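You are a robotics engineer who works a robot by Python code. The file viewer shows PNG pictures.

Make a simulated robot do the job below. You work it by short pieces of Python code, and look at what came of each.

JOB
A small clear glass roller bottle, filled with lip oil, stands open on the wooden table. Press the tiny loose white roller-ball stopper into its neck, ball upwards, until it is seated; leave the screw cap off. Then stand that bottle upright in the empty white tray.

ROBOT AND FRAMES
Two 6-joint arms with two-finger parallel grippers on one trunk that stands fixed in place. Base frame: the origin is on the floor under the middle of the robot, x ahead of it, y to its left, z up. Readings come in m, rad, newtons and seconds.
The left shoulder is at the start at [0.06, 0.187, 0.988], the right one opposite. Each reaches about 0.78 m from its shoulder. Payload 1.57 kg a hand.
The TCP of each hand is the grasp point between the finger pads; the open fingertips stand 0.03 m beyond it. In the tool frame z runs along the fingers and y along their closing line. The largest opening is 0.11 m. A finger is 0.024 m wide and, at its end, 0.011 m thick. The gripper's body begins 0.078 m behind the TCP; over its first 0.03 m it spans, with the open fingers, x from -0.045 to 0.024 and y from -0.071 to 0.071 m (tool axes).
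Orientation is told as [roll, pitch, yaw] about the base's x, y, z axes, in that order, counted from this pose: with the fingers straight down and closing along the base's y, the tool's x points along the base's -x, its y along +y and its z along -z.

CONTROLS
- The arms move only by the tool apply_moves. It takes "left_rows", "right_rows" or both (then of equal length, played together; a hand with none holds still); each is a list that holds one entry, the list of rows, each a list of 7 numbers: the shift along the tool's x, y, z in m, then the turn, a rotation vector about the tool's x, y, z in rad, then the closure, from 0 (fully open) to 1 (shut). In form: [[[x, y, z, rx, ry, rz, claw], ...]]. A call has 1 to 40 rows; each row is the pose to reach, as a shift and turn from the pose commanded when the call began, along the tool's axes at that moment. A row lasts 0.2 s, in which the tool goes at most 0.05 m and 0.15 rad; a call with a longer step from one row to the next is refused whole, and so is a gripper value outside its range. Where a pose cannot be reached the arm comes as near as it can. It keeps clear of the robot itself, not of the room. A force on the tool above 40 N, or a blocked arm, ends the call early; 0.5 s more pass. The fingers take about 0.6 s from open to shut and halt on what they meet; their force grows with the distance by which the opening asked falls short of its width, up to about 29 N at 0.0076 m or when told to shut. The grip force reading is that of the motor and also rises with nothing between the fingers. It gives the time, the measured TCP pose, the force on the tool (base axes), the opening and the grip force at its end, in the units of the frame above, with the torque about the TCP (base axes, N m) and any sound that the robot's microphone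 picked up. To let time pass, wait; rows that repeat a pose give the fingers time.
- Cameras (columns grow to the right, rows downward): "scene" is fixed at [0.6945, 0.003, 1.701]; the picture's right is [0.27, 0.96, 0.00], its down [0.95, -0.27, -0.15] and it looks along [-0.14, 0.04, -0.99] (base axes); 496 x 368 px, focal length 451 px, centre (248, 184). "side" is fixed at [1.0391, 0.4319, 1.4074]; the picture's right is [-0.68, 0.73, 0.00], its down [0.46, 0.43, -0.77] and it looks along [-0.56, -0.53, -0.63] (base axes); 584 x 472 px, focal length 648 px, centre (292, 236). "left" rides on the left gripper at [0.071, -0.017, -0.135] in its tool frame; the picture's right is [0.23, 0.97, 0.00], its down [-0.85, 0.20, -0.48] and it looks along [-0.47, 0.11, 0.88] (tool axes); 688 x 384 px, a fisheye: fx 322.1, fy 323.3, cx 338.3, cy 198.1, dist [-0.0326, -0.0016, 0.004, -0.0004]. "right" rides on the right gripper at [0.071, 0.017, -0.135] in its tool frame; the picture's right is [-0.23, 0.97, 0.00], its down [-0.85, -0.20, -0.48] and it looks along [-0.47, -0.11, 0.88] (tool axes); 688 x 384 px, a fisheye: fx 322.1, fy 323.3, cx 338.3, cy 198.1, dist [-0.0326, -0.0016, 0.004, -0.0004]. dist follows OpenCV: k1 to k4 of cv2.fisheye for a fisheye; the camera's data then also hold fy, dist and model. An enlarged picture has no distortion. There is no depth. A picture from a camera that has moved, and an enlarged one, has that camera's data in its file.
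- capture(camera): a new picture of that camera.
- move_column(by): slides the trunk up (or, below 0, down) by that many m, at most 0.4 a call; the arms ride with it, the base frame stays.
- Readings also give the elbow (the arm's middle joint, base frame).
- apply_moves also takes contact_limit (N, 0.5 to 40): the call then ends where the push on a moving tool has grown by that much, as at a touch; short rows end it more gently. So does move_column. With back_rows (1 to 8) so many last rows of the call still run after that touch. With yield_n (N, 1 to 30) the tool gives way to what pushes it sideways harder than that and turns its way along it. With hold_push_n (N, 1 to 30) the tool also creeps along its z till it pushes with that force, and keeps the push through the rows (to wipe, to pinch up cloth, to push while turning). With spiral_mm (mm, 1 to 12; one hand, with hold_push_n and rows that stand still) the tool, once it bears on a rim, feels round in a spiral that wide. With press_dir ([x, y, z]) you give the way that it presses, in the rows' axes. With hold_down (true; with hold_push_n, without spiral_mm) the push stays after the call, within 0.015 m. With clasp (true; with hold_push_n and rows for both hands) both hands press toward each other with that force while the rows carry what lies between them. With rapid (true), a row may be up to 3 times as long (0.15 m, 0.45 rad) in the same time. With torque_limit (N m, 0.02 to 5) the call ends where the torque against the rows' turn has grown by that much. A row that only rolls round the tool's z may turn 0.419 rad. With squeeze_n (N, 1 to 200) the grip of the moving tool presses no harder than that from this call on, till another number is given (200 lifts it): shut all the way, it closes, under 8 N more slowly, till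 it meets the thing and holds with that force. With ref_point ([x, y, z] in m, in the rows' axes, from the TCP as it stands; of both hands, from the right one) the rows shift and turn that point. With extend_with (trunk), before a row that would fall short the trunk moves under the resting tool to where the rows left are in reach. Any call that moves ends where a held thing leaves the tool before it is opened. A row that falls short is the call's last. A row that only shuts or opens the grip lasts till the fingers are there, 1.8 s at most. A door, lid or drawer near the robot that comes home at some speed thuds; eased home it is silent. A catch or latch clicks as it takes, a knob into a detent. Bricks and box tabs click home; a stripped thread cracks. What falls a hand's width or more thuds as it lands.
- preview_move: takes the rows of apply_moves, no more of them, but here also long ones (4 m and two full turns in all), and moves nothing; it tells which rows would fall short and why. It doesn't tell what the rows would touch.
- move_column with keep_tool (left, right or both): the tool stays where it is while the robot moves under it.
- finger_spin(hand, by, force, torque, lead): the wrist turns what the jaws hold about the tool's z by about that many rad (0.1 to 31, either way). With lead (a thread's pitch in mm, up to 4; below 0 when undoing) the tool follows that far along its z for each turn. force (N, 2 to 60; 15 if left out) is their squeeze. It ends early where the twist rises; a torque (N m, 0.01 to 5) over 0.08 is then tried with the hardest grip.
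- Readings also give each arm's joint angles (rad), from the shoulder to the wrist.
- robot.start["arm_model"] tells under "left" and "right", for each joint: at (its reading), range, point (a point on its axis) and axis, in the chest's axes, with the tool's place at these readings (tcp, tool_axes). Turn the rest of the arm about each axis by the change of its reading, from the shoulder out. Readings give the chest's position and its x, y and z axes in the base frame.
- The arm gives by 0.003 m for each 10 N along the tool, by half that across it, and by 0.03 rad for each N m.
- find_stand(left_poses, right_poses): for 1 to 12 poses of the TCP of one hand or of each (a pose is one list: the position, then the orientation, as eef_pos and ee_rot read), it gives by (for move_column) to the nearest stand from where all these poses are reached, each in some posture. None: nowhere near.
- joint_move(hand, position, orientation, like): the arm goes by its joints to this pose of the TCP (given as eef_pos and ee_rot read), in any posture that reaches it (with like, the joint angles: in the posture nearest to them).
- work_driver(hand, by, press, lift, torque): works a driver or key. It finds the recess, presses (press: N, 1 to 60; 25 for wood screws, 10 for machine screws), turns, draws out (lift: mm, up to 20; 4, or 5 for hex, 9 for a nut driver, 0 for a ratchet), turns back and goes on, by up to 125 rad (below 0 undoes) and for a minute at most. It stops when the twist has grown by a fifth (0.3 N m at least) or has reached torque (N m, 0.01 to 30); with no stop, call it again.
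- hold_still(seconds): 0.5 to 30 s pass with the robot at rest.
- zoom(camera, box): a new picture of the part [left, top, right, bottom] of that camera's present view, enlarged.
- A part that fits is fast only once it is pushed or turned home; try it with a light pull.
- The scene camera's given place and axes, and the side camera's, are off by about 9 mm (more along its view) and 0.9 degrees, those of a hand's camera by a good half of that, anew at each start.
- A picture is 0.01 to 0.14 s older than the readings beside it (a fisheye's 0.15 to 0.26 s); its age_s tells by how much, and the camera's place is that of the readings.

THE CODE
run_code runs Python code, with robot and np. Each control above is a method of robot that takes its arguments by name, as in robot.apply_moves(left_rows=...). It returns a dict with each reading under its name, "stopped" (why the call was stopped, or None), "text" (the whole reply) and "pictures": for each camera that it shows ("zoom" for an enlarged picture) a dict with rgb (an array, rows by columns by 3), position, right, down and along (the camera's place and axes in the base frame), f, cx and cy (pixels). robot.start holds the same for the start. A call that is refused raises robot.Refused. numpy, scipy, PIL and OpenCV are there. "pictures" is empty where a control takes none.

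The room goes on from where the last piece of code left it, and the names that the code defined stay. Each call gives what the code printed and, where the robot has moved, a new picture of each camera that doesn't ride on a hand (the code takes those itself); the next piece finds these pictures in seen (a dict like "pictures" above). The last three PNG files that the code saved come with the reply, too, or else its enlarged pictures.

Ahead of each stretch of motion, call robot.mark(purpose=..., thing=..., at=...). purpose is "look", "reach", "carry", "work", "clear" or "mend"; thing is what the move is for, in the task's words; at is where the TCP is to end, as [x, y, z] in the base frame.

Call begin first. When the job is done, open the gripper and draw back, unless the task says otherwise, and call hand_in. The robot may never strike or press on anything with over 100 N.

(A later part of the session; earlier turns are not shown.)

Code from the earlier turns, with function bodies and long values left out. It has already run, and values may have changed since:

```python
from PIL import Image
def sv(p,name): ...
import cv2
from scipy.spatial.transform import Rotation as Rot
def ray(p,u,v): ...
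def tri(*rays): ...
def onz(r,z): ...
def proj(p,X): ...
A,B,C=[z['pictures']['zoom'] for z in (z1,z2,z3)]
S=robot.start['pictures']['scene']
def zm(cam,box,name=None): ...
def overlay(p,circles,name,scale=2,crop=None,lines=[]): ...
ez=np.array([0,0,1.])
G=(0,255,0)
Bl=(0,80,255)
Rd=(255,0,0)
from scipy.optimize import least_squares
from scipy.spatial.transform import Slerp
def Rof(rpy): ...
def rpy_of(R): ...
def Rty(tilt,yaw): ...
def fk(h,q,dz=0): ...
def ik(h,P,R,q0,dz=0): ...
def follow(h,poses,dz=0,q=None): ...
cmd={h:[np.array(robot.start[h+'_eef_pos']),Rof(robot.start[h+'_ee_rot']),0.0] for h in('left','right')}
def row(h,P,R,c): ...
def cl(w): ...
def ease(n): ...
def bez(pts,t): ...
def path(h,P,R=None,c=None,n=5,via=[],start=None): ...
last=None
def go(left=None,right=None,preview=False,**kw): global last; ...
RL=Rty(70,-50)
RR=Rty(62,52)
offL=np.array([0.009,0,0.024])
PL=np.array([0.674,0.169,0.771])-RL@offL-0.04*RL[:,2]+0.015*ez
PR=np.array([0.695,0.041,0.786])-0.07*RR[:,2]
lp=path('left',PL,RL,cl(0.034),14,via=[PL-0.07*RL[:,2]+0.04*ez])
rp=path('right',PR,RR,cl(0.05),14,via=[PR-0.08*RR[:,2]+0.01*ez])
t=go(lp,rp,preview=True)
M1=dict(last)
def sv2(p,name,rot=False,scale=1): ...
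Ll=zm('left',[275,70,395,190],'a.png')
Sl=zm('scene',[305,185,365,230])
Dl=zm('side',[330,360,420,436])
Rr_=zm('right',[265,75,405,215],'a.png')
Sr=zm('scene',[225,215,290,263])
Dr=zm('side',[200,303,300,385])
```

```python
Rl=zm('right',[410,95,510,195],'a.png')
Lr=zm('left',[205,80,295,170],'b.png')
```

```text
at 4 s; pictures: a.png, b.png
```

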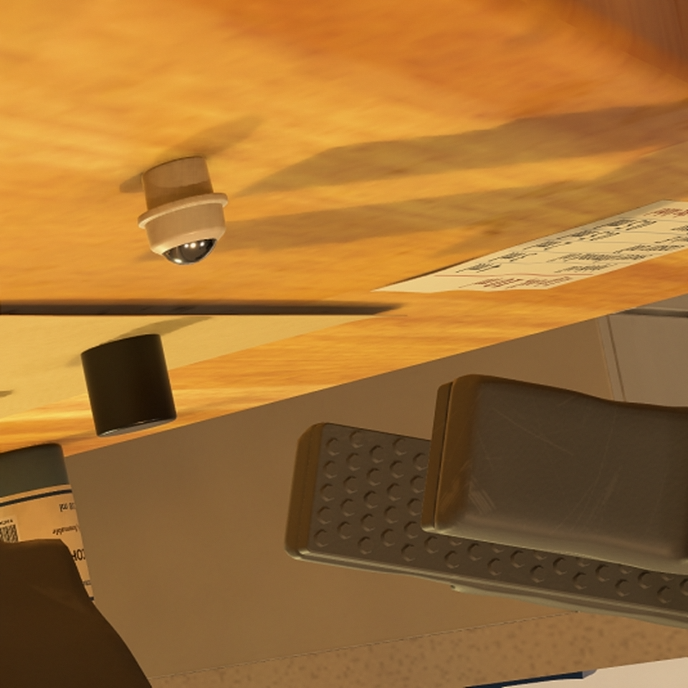

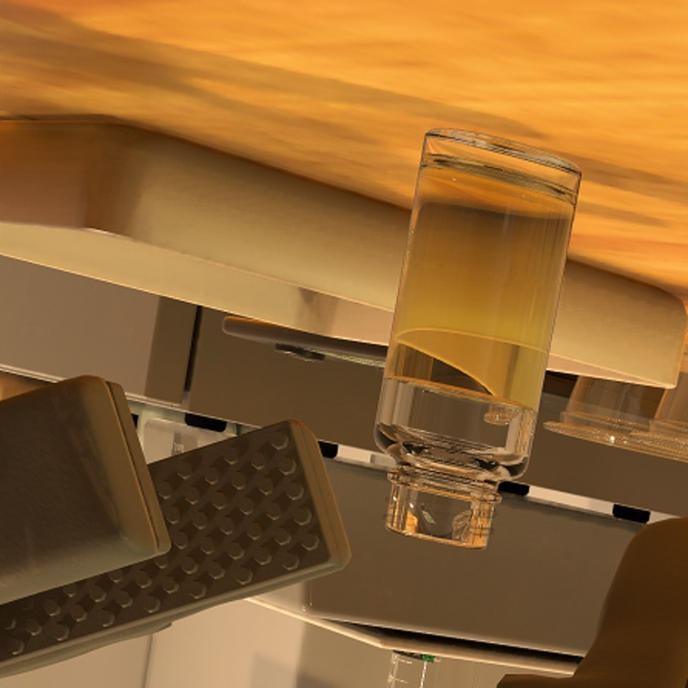

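```python
def pose(M,h): return np.array(M[h+'_eef_pos']),Rof(M[h+'_ee_rot'])
cams=['scene','side','left','right']
def corr(p,cam,cal):
    Rc=np.array([p['right'],p['down'],p['along']]).T
    c=cal[cam];R2=Rc@Rot.from_rotvec(c[3:]).as_matrix()
    q=dict(p);q['position']=p['position']+Rc@c[:3];q['right'],q['down'],q['along']=R2.T
    return q
h2=lambda u,v:((u+.5)/2-.5,(v+.5)/2-.5)
obs=[(Ll,'left',('f','left',1,-1),(198,461)),(Ll,'left',('f','left',1,1),(542,539)),
(Sl,'scene',('f','left',-1,-1),h2(343,328)),(Sl,'scene',('f','left',-1,1),h2(593,497)),
(Dl,'side',('f','left',-1,-1),h2(473,212)),(Dl,'side',('f','left',1,-1),h2(541,365)),(Dl,'side',('f','left',-1,1),h2(484,541)),
(Rr_,'right',('f','right',1,-1),(120,484)),(Rr_,'right',('f','right',1,1),(543,392)),
(Sr,'scene',('f','right',-1,1),h2(518,212)),(Sr,'scene',('f','right',-1,-1),h2(359,587)),
(Dr,'side',('f','right',-1,-1),h2(355,257)),(Dr,'side',('f','right',1,-1),h2(358,307)),(Dr,'side',('f','right',-1,1),h2(835,203)),(Dr,'side',('f','right',1,1),h2(829,256)),
(Rl,'right',('f','left',1,1),(324,424)),(Rl,'right',('f','left',-1,1),(303,555)),(Rl,'right',('f','left',1,-1),(440,387)),(Rl,'right',('f','left',-1,-1),(422,527)),
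(Lr,'left',('f','right',1,-1),(288,422)),(Lr,'left',('f','right',-1,-1),(332,559)),(Lr,'left',('f','right',1,1),(120,384)),(Lr,'left',('f','right',-1,1),(169,549)),
(Ll,'left',('s','fl'),(398,162.5)),(Ll,'left',('s','ball'),(381,240)),(Ll,'left',('s','base'),(411,95)),
(Sl,'scene',('s','fl'),h2(279,582)),(Sl,'scene',('s','top'),h2(286,578)),
(Dl,'side',('s','top'),h2(215,709)),(Dl,'side',('s','base'),h2(209,793)),(B,'side',('s','top'),(295,179)),
(Rl,'right',('s','fl'),(183,210)),(Rl,'right',('s','base'),(173,166)),(Rl,'right',('s','ball'),(193,262)),
(Rr_,'right',('b',1),(376,547)),(Rr_,'right',('b',0),(299,157)),(Sr,'scene',('b',1),h2(632,490)),(Dr,'side',('b',1),h2(620,483)),(Dr,'side',('b',0),h2(638,824)),
(Lr,'left',('b',1),(436,536)),(Lr,'left',('b',0),(505,151))]
def unpack(x):
    cal={c:x[6*i:6*i+6] for i,c in enumerate(cams)}
    return cal,dict(s=x[24:26],b=x[26:28],zt=x[28],hb=x[29],fl=x[30],top=x[31],ball=x[32],base=0,hw=x[33],e=x[34],L=x[35],left=x[36:39],right=x[39:42])
def pt(k,g):
    if k[0]=='f':
        P,R=pose(M1,k[1]);return P+g[k[1]]+R@np.array([k[2]*g['hw'],k[3]*(M1[k[1]+'_width']/2+g['e']),g['L']])
    if k[0]=='s': return np.r_[g['s'],g['zt']+g[k[1]]]
    return np.r_[g['b'],g['zt']+k[1]*g['hb']]
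def res(x):
    cal,g=unpack(x);r=[]
    for p,c,k,uv in obs: r+=list((proj(corr(p,c,cal),pt(k,g))-uv)/(1.0 if c in('scene','side') else 2.0))
    for c in cams:
        s=1 if c in('scene','side') else .6
        r+=list(cal[c][:3]/(0.007*s))+list(cal[c][3:]/(0.012*s))
    r+=[(g['L']-0.03)/0.001]+list(g['left']/0.0007)+list(g['right']/0.0007)
    return np.array(r)
x0=np.r_[np.zeros(24),0.674,0.169,0.695,0.041,0.76,0.056,0.007,0.0135,0.016,0.011,0.0005,0.03,np.zeros(6)]
s=least_squares(res,x0,x_scale=0.001);cal,g=unpack(s.x)
print(cal,g,s.cost)
for o,r in zip(obs,s.fun[:2*len(obs)].reshape(-1,2)): print(o[1],o[2],r.round(1))
print(np.sqrt(np.diag(np.linalg.inv(s.jac.T@s.jac)))[24:])
```

```text
{'scene': array([ 0.0027,  0.0053, -0.005 ,  0.0116, -0.0043, -0.0093]), 'side': array([ 0.0023,  0.0023, -0.0002, -0.0032, -0.0036, -0.0023]), 'left': array([ 0.0019, -0.0004, -0.0018,  0.0024, -0.0003,  0.0059]), 'right': array([-0.0008, -0.0044,  0.0005,  0.0036,  0.0065, -0.0015])} {'s': array([0.6697, 0.1701]), 'b': array([0.6923, 0.0413]), 'zt': np.float64(0.7507305511610705), 'hb': np.float64(0.056912003018737244), 'fl': np.float64(0.00770358825413929), 'top': np.float64(0.012842432344569332), 'ball': np.float64(0.0166388932085813), 'base': 0, 'hw': np.float64(0.011614782639833158), 'e': np.float64(0.0009927801546487406), 'L': np.float64(0.029785040760969803), 'left': array([0.0005, 0.    , 0.0006]), 'right': array([-0.0006, -0.0001, -0.0005])} 35.504265049269385
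left ('f', 'left', 1, -1) [-0.2  1.1]
left ('f', 'left', 1, 1) [-2.  -1.4]
scene ('f', 'left', -1, -1) [0.  0.4]
scene ('f', 'left', -1, 1) [0.5 0.2]
side ('f', 'left', -1, -1) [-0.4  0.1]
side ('f', 'left', 1, -1) [0.1 0.4]
side ('f', 'left', -1, 1) [0.4 0.9]
right ('f', 'right', 1, -1) [-0.1 -0.2]
right ('f', 'right', 1, 1) [1.2 0.2]
scene ('f', 'right', -1, 1) [-0.4  0.2]
scene ('f', 'right', -1, -1) [0.2 0.6]
side ('f', 'right', -1, -1) [-1.3 -1. ]
side ('f', 'right', 1, -1) [-0.5  1.5]
side ('f', 'right', -1, 1) [1.  0.2]
side ('f', 'right', 1, 1) [-0.1  1.7]
right ('f', 'left', 1, 1) [0.3 0.4]
right ('f', 'left', -1, 1) [ 2.3 -1.8]
right ('f', 'left', 1, -1) [-0.5  0.2]
right ('f', 'left', -1, -1) [-1.   1.7]
left ('f', 'right', 1, -1) [-0.9 -0.1]
left ('f', 'right', -1, -1) [-1.7  0.8]
left ('f', 'right', 1, 1) [-0.6  0.8]
left ('f', 'right', -1, 1) [0.4 0.2]
left ('s', 'fl') [0.4 0.1]
left ('s', 'ball') [0.8 0.1]
left ('s', 'base') [1. 0.]
scene ('s', 'fl') [-0.1 -0.5]
scene ('s', 'top') [-0.4 -0.1]
side ('s', 'top') [0.2 0.1]
side ('s', 'base') [-0.3 -1.5]
side ('s', 'top') [ 0.  -0.1]
right ('s', 'fl') [-0.4  0. ]
right ('s', 'base') [ 0.  -0.5]
right ('s', 'ball') [-0.1  0.1]
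right ('b', 1) [-0.7 -1.5]
right ('b', 0) [-1.   1.1]
scene ('b', 1) [ 0.1 -0.8]
side ('b', 1) [-0.1 -2.3]
side ('b', 0) [0.9 0.1]
left ('b', 1) [ 1.6 -0.3]
left ('b', 0) [ 1.2 -1.3]
[0.0006 0.0006 0.0006 0.0006 0.0006 0.0004 0.0002 0.0003 0.0003 0.0001
 0.0001 0.0007 0.0005 0.0006 0.0005 0.0005 0.0006 0.0005]
at 4 s; pictures: none, as the robot has not moved
```

```python
def sync(h,M=None):
    P,R=pose(M or last,h);cmd[h][0]=P;cmd[h][1]=R
sync('left');sync('right')
RL=Rty(82,-50)
edge=np.array([0.012,0,0.0245])
GL=np.r_[g['s'],g['zt']+0.0090]-g['left']-RL@edge
lp=path('left',GL,RL,cl(0.026),8,via=[GL-0.015*RL[:,2]+0.012*ez])
print(GL,onz(ray(corr(S,'scene',cal),320,193),g['zt']))
if go(lp,preview=True).startswith('every row'):
    robot.mark(purpose='reach',thing='roller-ball stopper',at=[float(x) for x in GL])
    go(lp)
    Rl2=zm('right',[410,90,480,160],'a.png')
    Sl2=zm('scene',[295,195,355,240]);sv2(Sl2,'b.png',scale=2)
    Dl2=zm('side',[310,380,400,456]);sv2(Dl2,'c.png',scale=2)
    M2=dict(last)
```

```text
[0.6546 0.1874 0.7744] [0.6122 0.185  0.7507]
every row is in reach
time_s: 6.0
left_eef_pos: [0.6553, 0.1863, 0.7751]
left_ee_rot: [0.033, -1.433, -0.911]
left_wrist_force: [-0.2, 0.3, 0.0]
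left_ft_torque: [-0.02, -0.07, 0.0]
left_width: 0.026
left_grip_force: 0.0
left_joint angles: [0.396, 1.484, 0.0, 0.946, 1.707, 1.274, -2.436]
left_elbow: [0.3265, 0.2957, 0.9771]
right_eef_pos: [0.656, -0.0046, 0.8208]
right_ee_rot: [0.0, -1.08, 0.904]
right_wrist_force: [1.4, -0.5, -0.1]
right_ft_torque: [0.02, 0.01, 0.01]
right_width: 0.05
right_grip_force: 0.0
right_joint angles: [-0.03, 1.063, 0.0, 1.332, 1.714, 0.752, -2.279]
right_elbow: [0.3279, -0.1826, 1.0958]
left joints allow a turn about the tool's z of: [0.524, -5.411]
trunk travel left (down, up): [-0.516, 0.474]
chest position: [0.0017, 0.0003, 0.9874]
chest axes: [[1.0, 0.0, -0.0024], [0.0, 1.0, -0.0006], [0.0024, 0.0006, 1.0]]
at 6 s; pictures: scene, side, a.png, b.png, c.png
```

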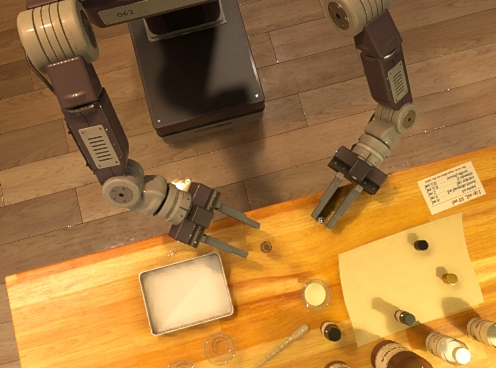

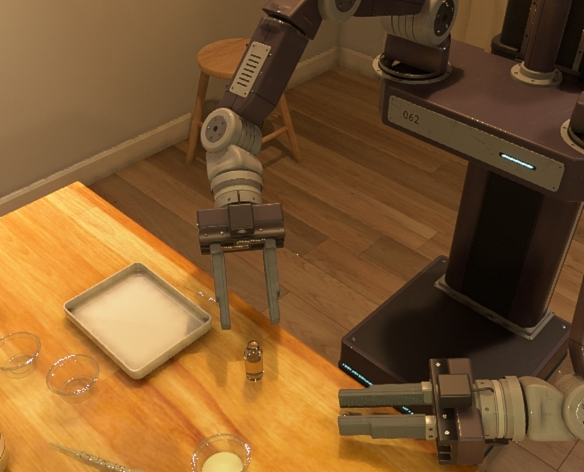

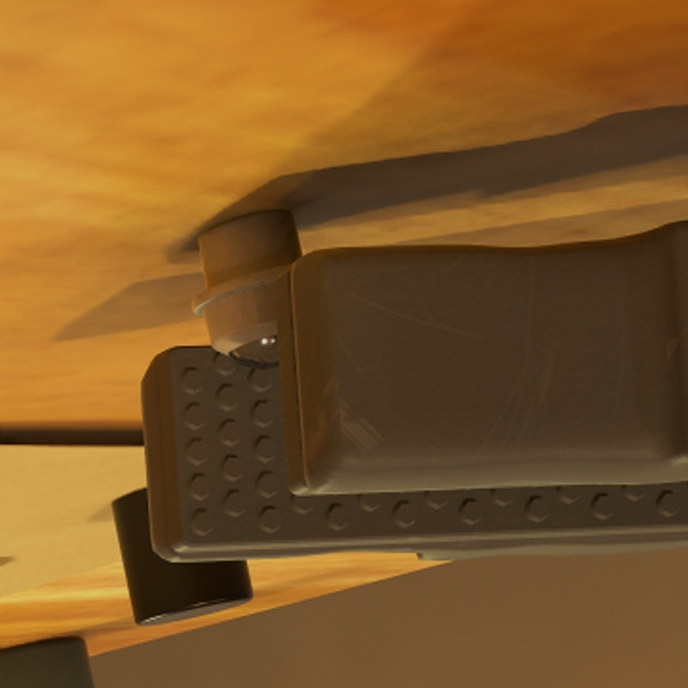

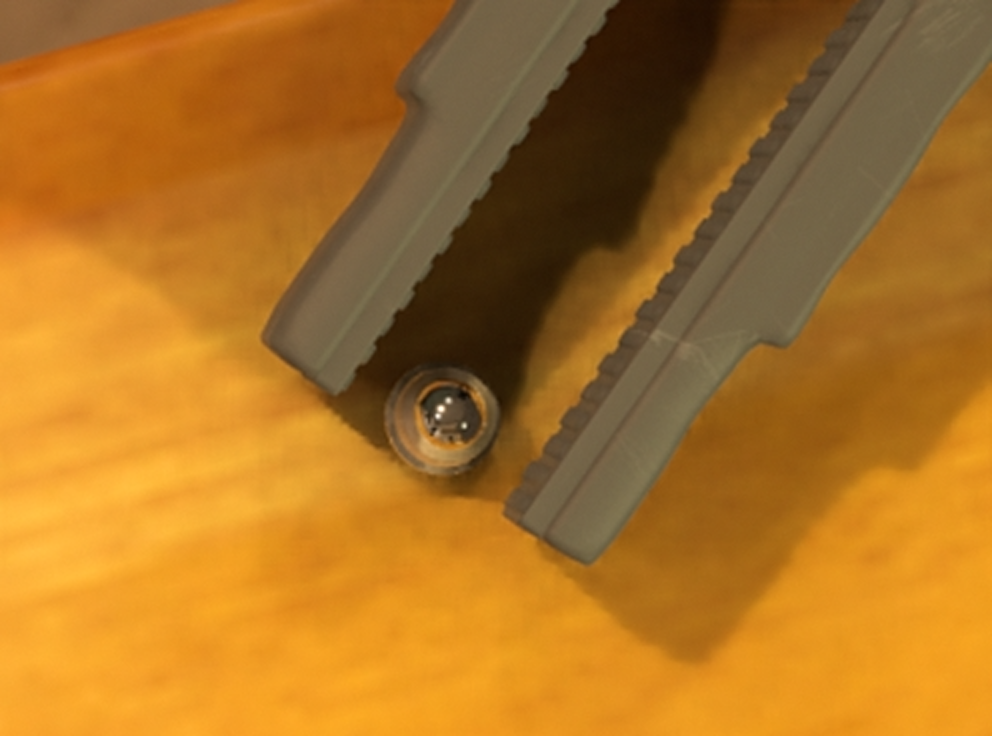

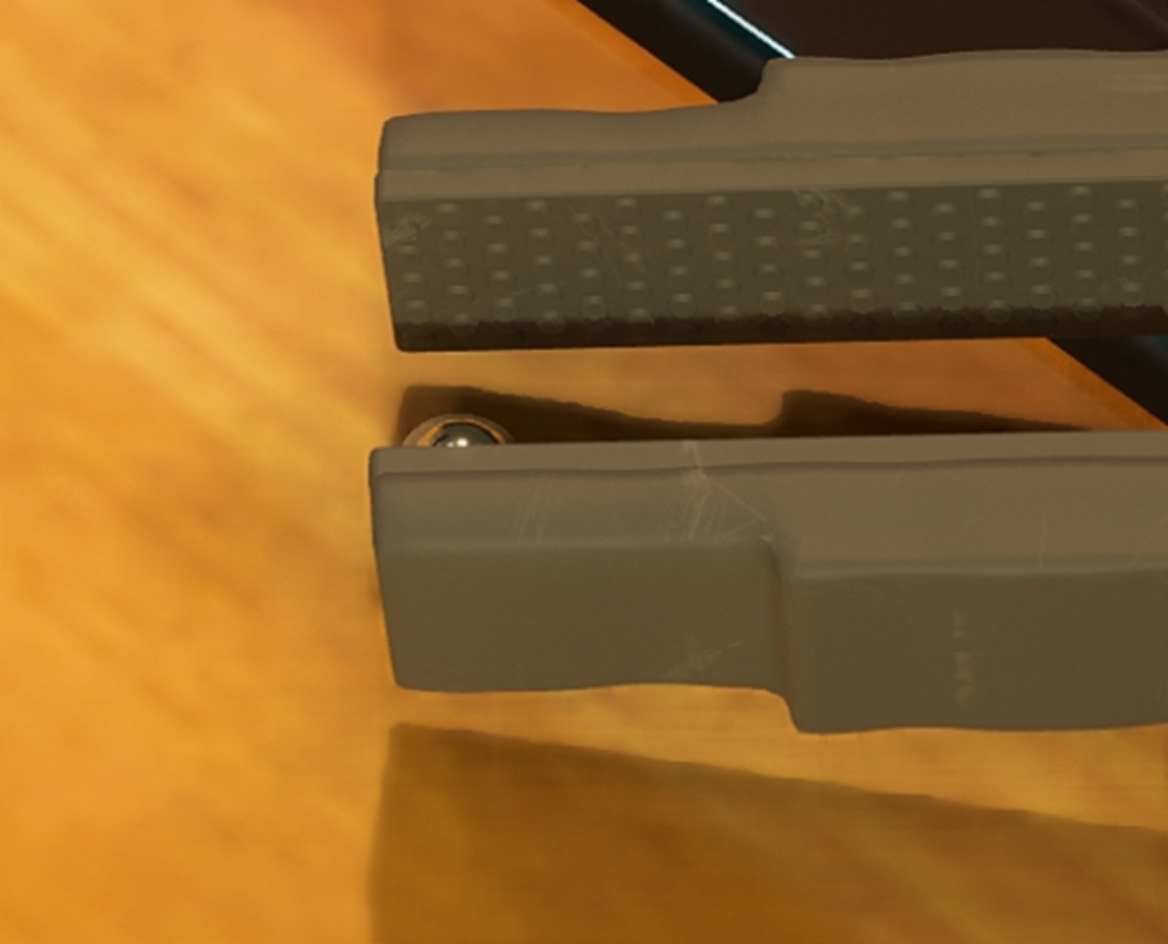

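```python
P,R=pose(M2,'left')
def fpt(M,h,sx,sy,d=0):
    P,R=pose(M,h);return P+d+R@np.array([sx*g['hw'],sy*(M[h+'_width']/2+g['e']),g['L']])
o2=[(Rl2,'right',1,1,(166,349)),(Rl2,'right',-1,1,(180,552)),(Rl2,'right',1,-1,(277,271)),(Rl2,'right',-1,-1,(290,492)),
(Sl2,'scene',-1,-1,h2(338,398)),(Sl2,'scene',-1,1,h2(521,524)),(Dl2,'side',-1,-1,h2(377,201)),(Dl2,'side',1,-1,h2(397,351)),(Dl2,'side',-1,1,h2(371,449))]
def r2(x):
    r=[]
    for p,c,sx,sy,uv in o2:
        r+=list(proj(corr(p,c,cal),fpt(M2,'left',sx,sy,x[:3]))-uv+(x[3:5] if c=='right' else 0))
    for k,uv in [('base',(245,226)),('ball',(270,364))]:
        r+=list(proj(corr(Rl2,'right',cal),pt(('s',k),g))-uv+x[3:5])
    return np.array(r)
s2=least_squares(r2,np.zeros(5));print(s2.x,s2.fun.round(1))
e=P+s2.x[:3]+R@edge
print('edge rel stopper base',e-np.r_[g['s'],g['zt']]); print('flange centre in tool',R.T@(pt(('s','fl'),g)-P-s2.x[:3]));print(R)
sb=np.r_[g['s'],g['zt']]
overlay(corr(Ll,'left',cal),[(sb,0.0052,G),(sb+0.007*ez,0.0072,Bl),(sb+0.0082*ez,0.0072,Rd),(sb+0.012*ez,0.006,G)],'a.png',5,[320,70,480,250])
```

```text
[-0.0003  0.0004  0.001  -8.4118 -3.286 ] [ 1.8 -0.1  1.4 -8.1 -5.3  6.4 -3.1  0.1 -0.8 -2.6  1.2 -1.3  1.2 -2.5
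  2.5 -1.8  2.6 -0.3  0.5 -2.   4.7  3.6]
edge rel stopper base [-0.0002 -0.0008  0.0101]
flange centre in tool [0.0144 0.0006 0.0244]
[[-0.0842  0.7697  0.6329]
 [ 0.1085  0.6384 -0.762 ]
 [-0.9905  0.0045 -0.1373]]
at 6 s; pictures: a.png
```

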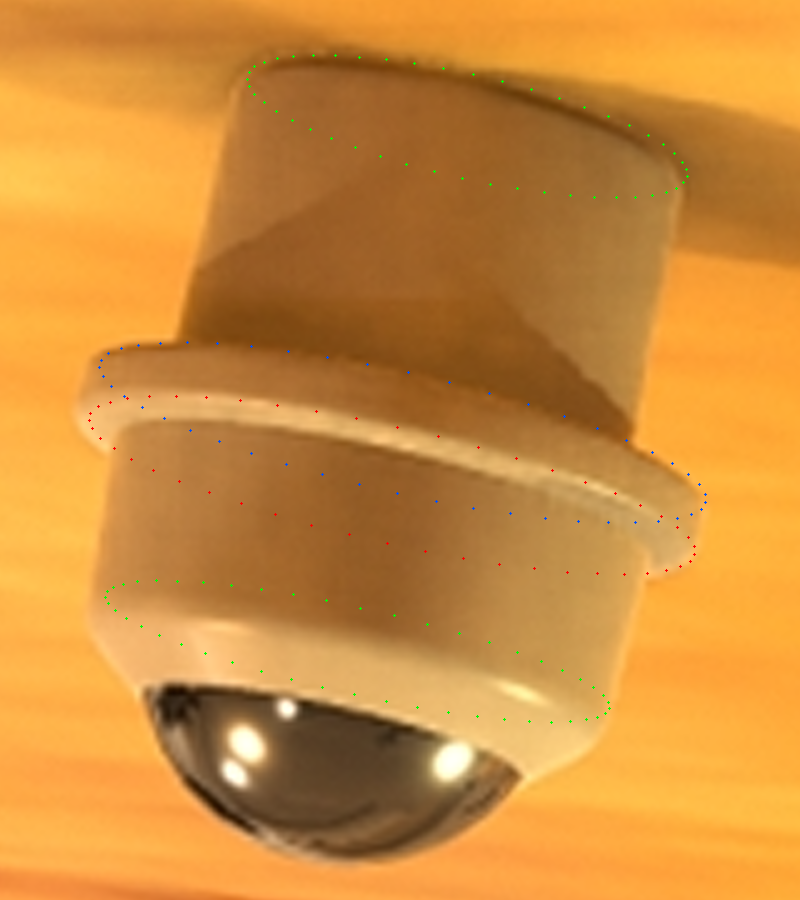

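```python
sync('left')
P,R,_=cmd['left']
G2=P-0.0011*ez+0.0005*R[:,1]
robot.mark(purpose='reach',thing='roller-ball stopper',at=[float(x) for x in G2])
r=go([[G2,R,cl(0.022)],[G2,R,cl(0.018)]])
dz=r['left_eef_pos'][2]-G2[2];print('dz',dz)
if abs(dz)<0.0005:
    r=go([[G2,R,1.0]],squeeze_n=14)
M3=dict(last)
Rl3=zm('right',[410,90,480,160],'a.png')
Sl3=zm('scene',[295,195,355,240]);sv2(Sl3,'b.png',scale=2)
```

```text
time_s: 6.6
left_eef_pos: [0.655, 0.1871, 0.7732]
left_ee_rot: [0.012, -1.432, -0.887]
left_wrist_force: [0.9, -0.2, -0.5]
left_ft_torque: [-0.04, 0.0, 0.01]
left_width: 0.0178
left_grip_force: 0.2
left_joint angles: [0.396, 1.487, 0.0, 0.948, 1.71, 1.272, -2.44]
left_elbow: [0.326, 0.2984, 0.9783]
right_eef_pos: [0.6561, -0.0046, 0.8207]
right_ee_rot: [0.0, -1.08, 0.902]
right_wrist_force: [0.0, 0.8, -0.4]
right_ft_torque: [-0.03, -0.01, -0.02]
right_width: 0.05
right_grip_force: 0.1
right_joint angles: [-0.03, 1.063, 0.0, 1.332, 1.714, 0.752, -2.278]
right_elbow: [0.3279, -0.1826, 1.0958]
left joints allow a turn about the tool's z of: [0.524, -5.411]
trunk travel left (down, up): [-0.516, 0.474]
chest position: [0.0017, 0.0004, 0.9874]
chest axes: [[1.0, 0.0, -0.0025], [0.0, 1.0, -0.0007], [0.0025, 0.0007, 1.0]]
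dz -0.0008022660396361792
at 7 s; pictures: scene, side, a.png, b.png
```

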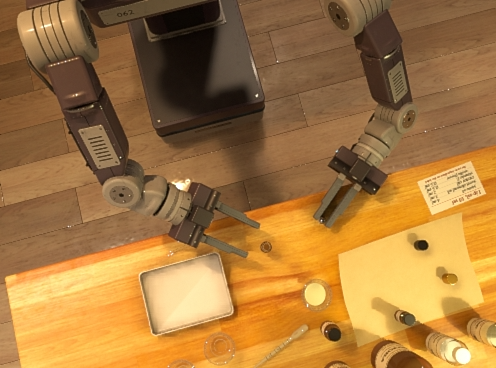

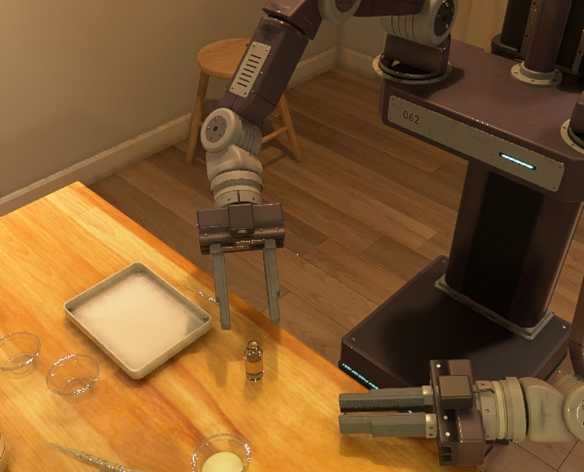

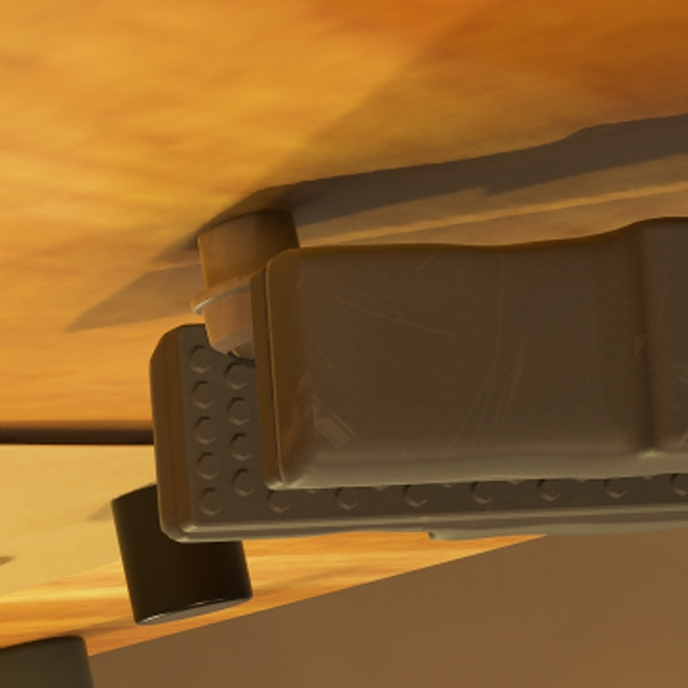

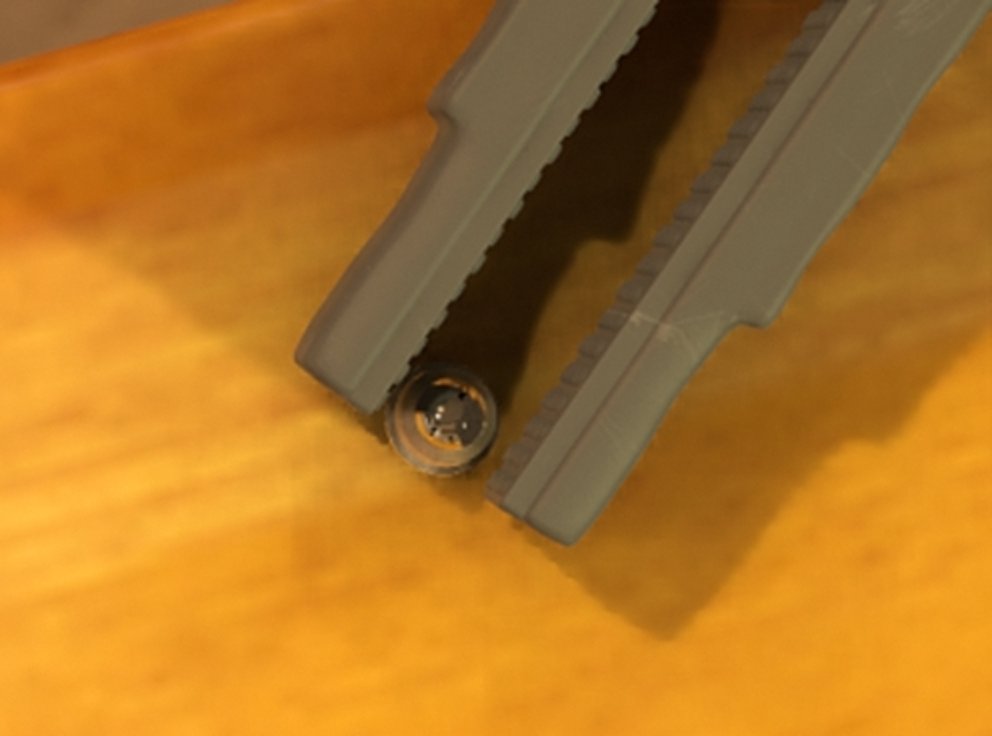

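```python
pc=corr(Rl3,'right',cal)
d=np.mean([np.array(uv)-proj(pc,pt(('s',k),g)) for k,uv in [('base',(245,226)),('ball',(270,364))]],axis=0);print(d)
pc['cx']+=d[0];pc['cy']+=d[1]
lines=[]
P,R=pose(M3,'left')
for sy in(-1,1):
    a=fpt(M3,'left',1,sy,g['left']);b=fpt(M3,'left',-1,sy,g['left'])
    lines+=[(a,b,G),(a,a-0.02*R[:,2],G),(b,b-0.02*R[:,2],G)]
overlay(pc,[(sb,0.0053,G),(sb+0.007*ez,0.0072,Bl),(sb+0.0082*ez,0.0072,Rd),(sb+0.0128*ez,0.0062,G)],'a.png',3,[130,190,400,560],lines)
print(P+g['left']+R@np.array([g['hw'],0,0.0245])-sb)
```

```text
[-11.4284  -4.7481]
[ 0.0004 -0.0004  0.0082]
at 7 s; pictures: a.png
```

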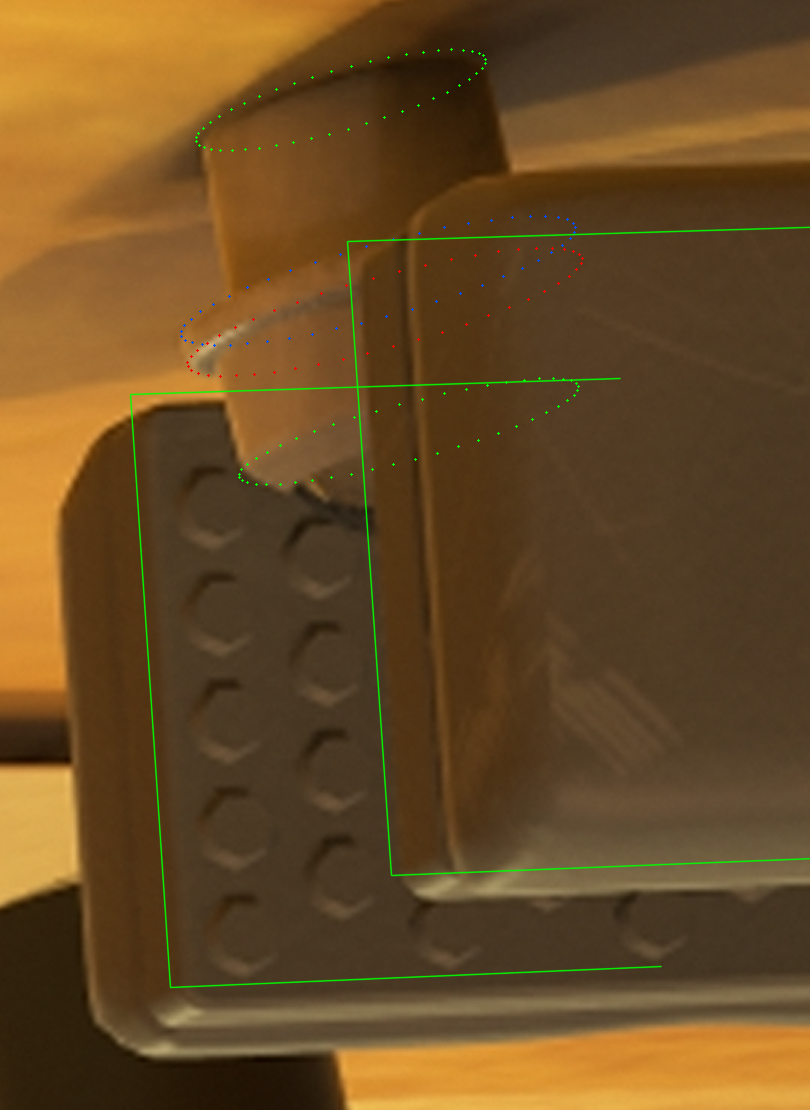

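```python
P,R,c=cmd['left']
G3=P+0.0005*ez
r=go([[G3,R,c],[G3,R,1.0]],squeeze_n=14)
M4=dict(last)
Rl4=zm('right',[410,90,480,160],'a.png')
Sl4=zm('scene',[295,195,355,240]);sv2(Sl4,'b.png',scale=2)
```

```text
time_s: 8.0
left_eef_pos: [0.6553, 0.1863, 0.7739]
left_ee_rot: [-0.014, -1.432, -0.862]
left_wrist_force: [-0.1, -0.1, 1.6]
left_ft_torque: [0.01, -0.01, 0.01]
left_width: 0.0121
left_grip_force: 14.0
left_joint angles: [0.394, 1.485, 0.0, 0.948, 1.712, 1.272, -2.435]
left_elbow: [0.3252, 0.3002, 0.9779]
right_eef_pos: [0.656, -0.0046, 0.8208]
right_ee_rot: [0.0, -1.08, 0.904]
right_wrist_force: [0.7, 0.0, -0.7]
right_ft_torque: [0.05, 0.01, 0.03]
right_width: 0.05
right_grip_force: 0.0
right_joint angles: [-0.028, 1.063, 0.0, 1.332, 1.714, 0.752, -2.278]
right_elbow: [0.3279, -0.1826, 1.0958]
left joints allow a turn about the tool's z of: [0.524, -5.411]
trunk travel left (down, up): [-0.516, 0.474]
chest position: [0.0016, 0.0003, 0.9874]
chest axes: [[1.0, 0.0, -0.0023], [0.0, 1.0, -0.0006], [0.0023, 0.0006, 1.0]]
at 8 s; pictures: scene, side, a.png, b.png
```

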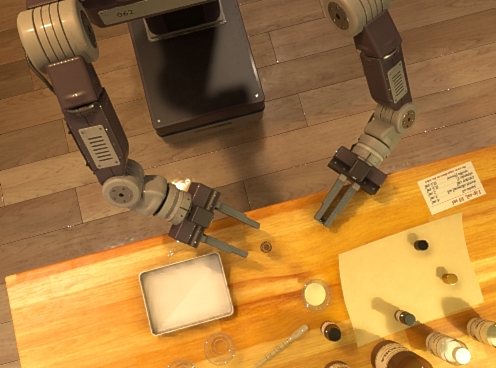

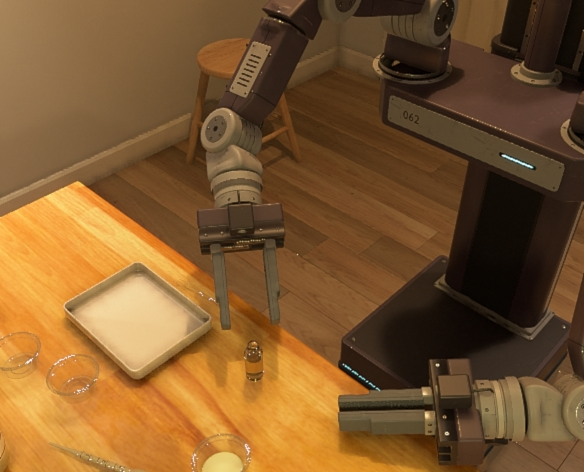

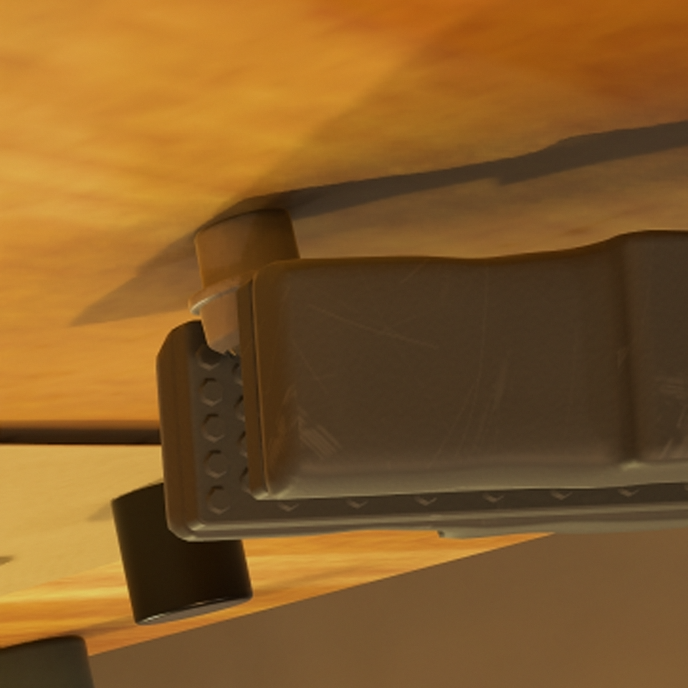

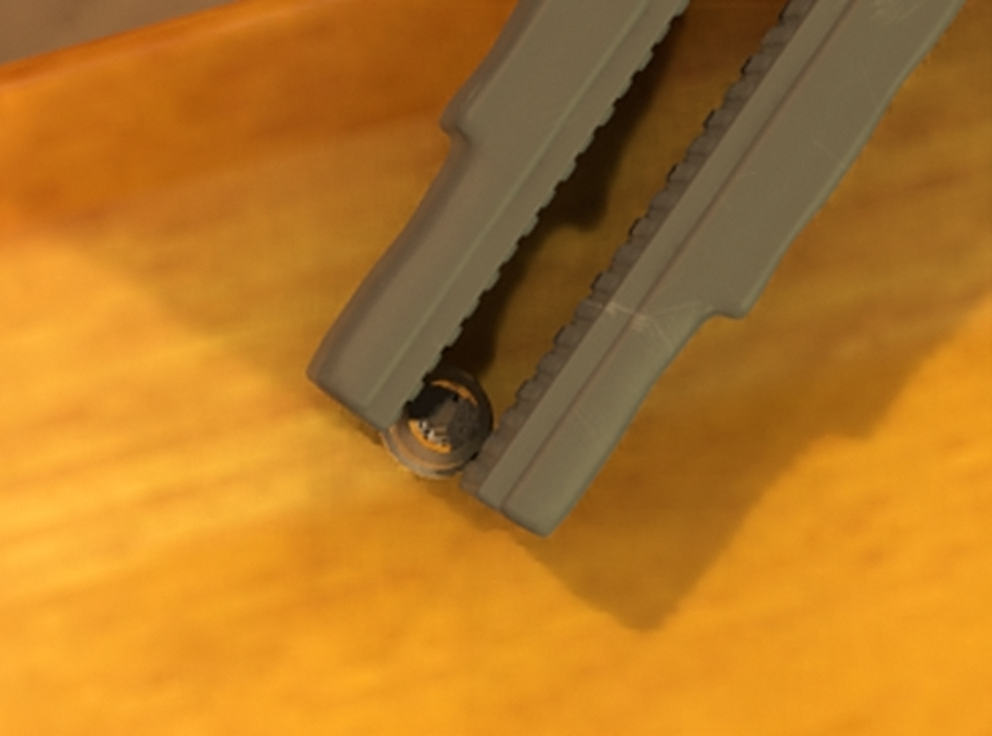

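```python
mouth=np.r_[g['b'],g['zt']+g['hb']]
P,R,c=cmd['left']
HL=P+(mouth+0.008*ez-sb)
lp=path('left',HL,R,1.0,11,via=[P+0.06*ez,HL+0.025*ez+np.array([-0.005,0.03,0])])
RR=Rty(62,52)
GR=np.r_[g['b'],g['zt']+0.024]-g['right']-0.016*RR[:,2]
rp=path('right',GR,RR,cl(0.034),11)
if go(lp,rp,preview=True).startswith('every row'):
    robot.mark(purpose='carry',thing='roller-ball stopper to the bottle neck, right hand to the bottle',at=[float(x) for x in HL])
    go(lp,rp);print(HL,GR)
    M5=dict(last)
    def zat(cam,X,half,name=None,scale=1):
        p=robot.capture(camera=cam)['pictures'][cam];q=corr(p,cam,cal)
        if 'dist' in p:
            Rc=np.array([q['right'],q['down'],q['along']]);Xc=Rc@(X-q['position'])
            K=np.array([[p['f'],0,p['cx']],[0,p['fy'],p['cy']],[0,0,1]])
            u,v=cv2.fisheye.projectPoints(Xc.reshape(1,1,3),np.zeros(3),np.zeros(3),K,p['dist'])[0].ravel()
        else: u,v=proj(q,X)
        z=zm(cam,[u-half,v-half,u+half,v+half])
        if name: sv2(z,name,scale=scale)
        return z
    L5=zat('left',mouth+0.004*ez,45,'a.png');R5=zat('right',mouth,55,'b.png');S5=zat('scene',mouth,20,'c.png',2)
```

```text
every row is in reach
time_s: 11.0
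left_eef_pos: [0.6775, 0.058, 0.8402]
left_ee_rot: [-0.013, -1.432, -0.864]
left_wrist_force: [-0.1, -0.6, -0.2]
left_ft_torque: [0.01, -0.01, -0.01]
left_width: 0.0121
left_grip_force: 14.0
left_joint angles: [0.119, 1.234, 0.0, 1.229, 1.955, 1.11, -2.515]
left_elbow: [0.3363, 0.2256, 1.0504]
right_eef_pos: [0.686, 0.0285, 0.7818]
right_ee_rot: [0.002, -1.082, 0.91]
right_wrist_force: [0.1, -0.7, -0.5]
right_ft_torque: [0.0, -0.01, -0.01]
right_width: 0.0331
right_grip_force: 0.1
right_joint angles: [-0.093, 1.274, 0.0, 1.021, 1.648, 0.703, -2.136]
right_elbow: [0.3398, -0.1628, 1.0386]
left joints allow a turn about the tool's z of: [0.349, -5.411]
right joints allow a turn about the tool's z of: [5.061, -0.873]
trunk travel left (down, up): [-0.516, 0.474]
chest position: [0.0019, -0.0, 0.9874]
chest axes: [[1.0, 0.0, -0.0026], [0.0, 1.0, -0.0003], [0.0026, 0.0003, 1.0]]
[0.6783 0.0578 0.8394] [0.6841 0.0303 0.7828]
at 11 s; pictures: scene, side, a.png, b.png, c.png
```

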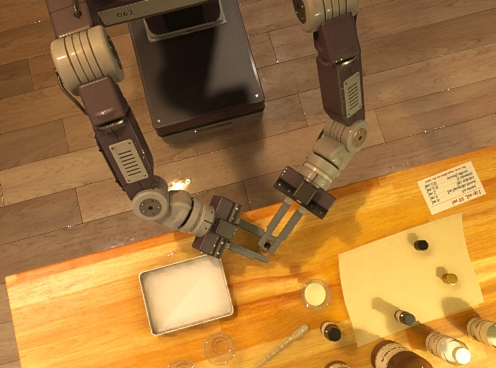

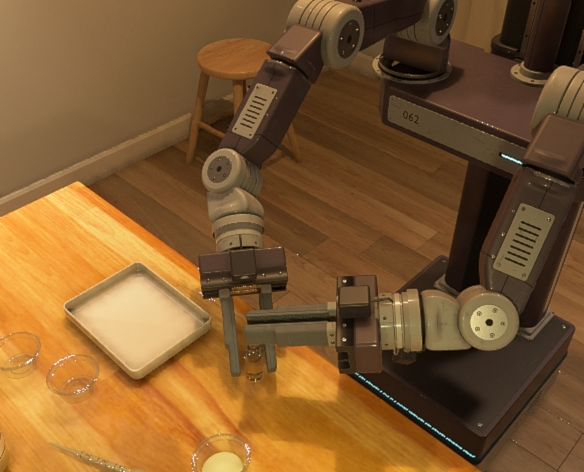

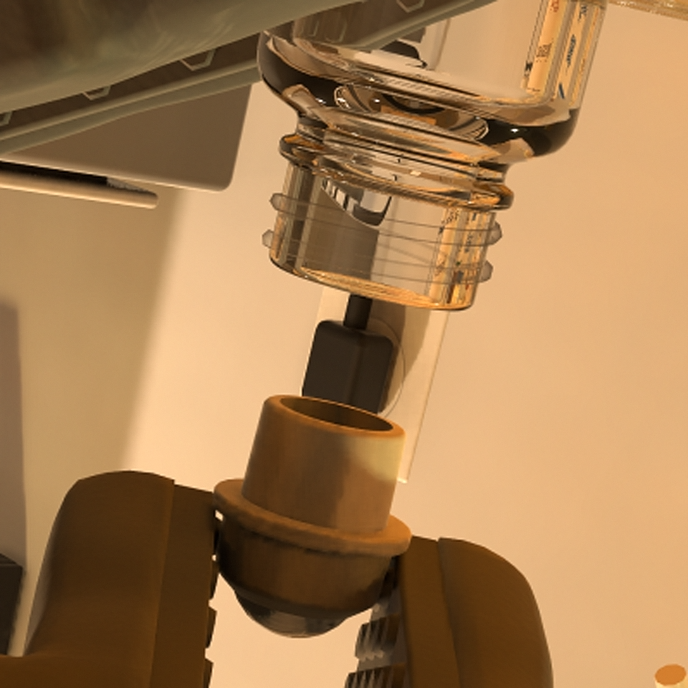

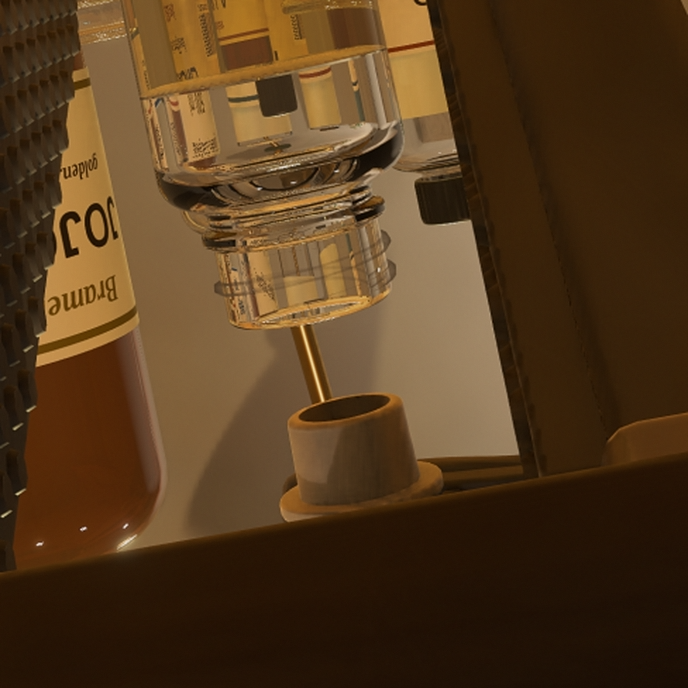

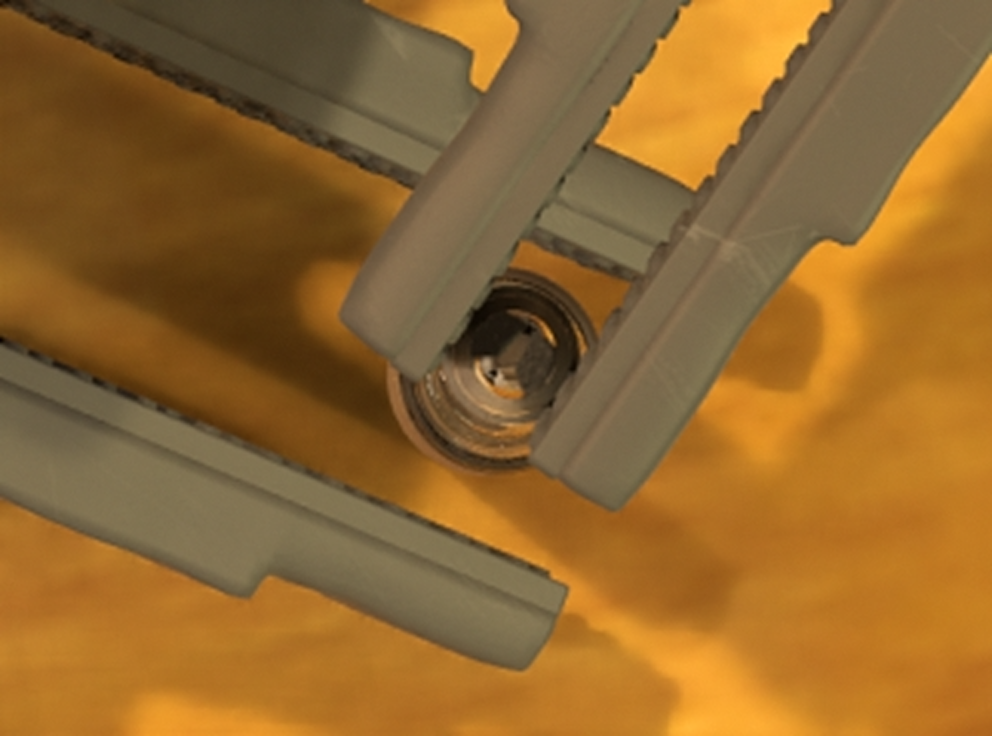

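```python
bb=np.r_[g['b'],g['zt']]
R5b=zat('right',bb+0.02*ez,65)
pc=corr(R5b,'right',cal)
def flines(M,h,d):
    P,R=pose(M,h);lines=[]
    for sy in(-1,1):
        a=fpt(M,h,1,sy,d);b=fpt(M,h,-1,sy,d)
        lines+=[(a,b,G),(a,a-0.03*R[:,2],G),(b,b-0.03*R[:,2],G)]
    return lines
overlay(pc,[(bb,0.011,Bl),(bb+0.02*ez,0.011,Bl),(bb+0.04*ez,0.011,Bl)],'a.png',2,None,flines(M5,'right',g['right']))
D5=zat('side',bb+0.03*ez,36)
overlay(corr(D5,'side',cal),[(bb,0.011,Bl),(bb+0.02*ez,0.011,Bl)],'b.png',2,None,flines(M5,'right',g['right']))
```

```text
at 11 s; pictures: a.png, b.png
```

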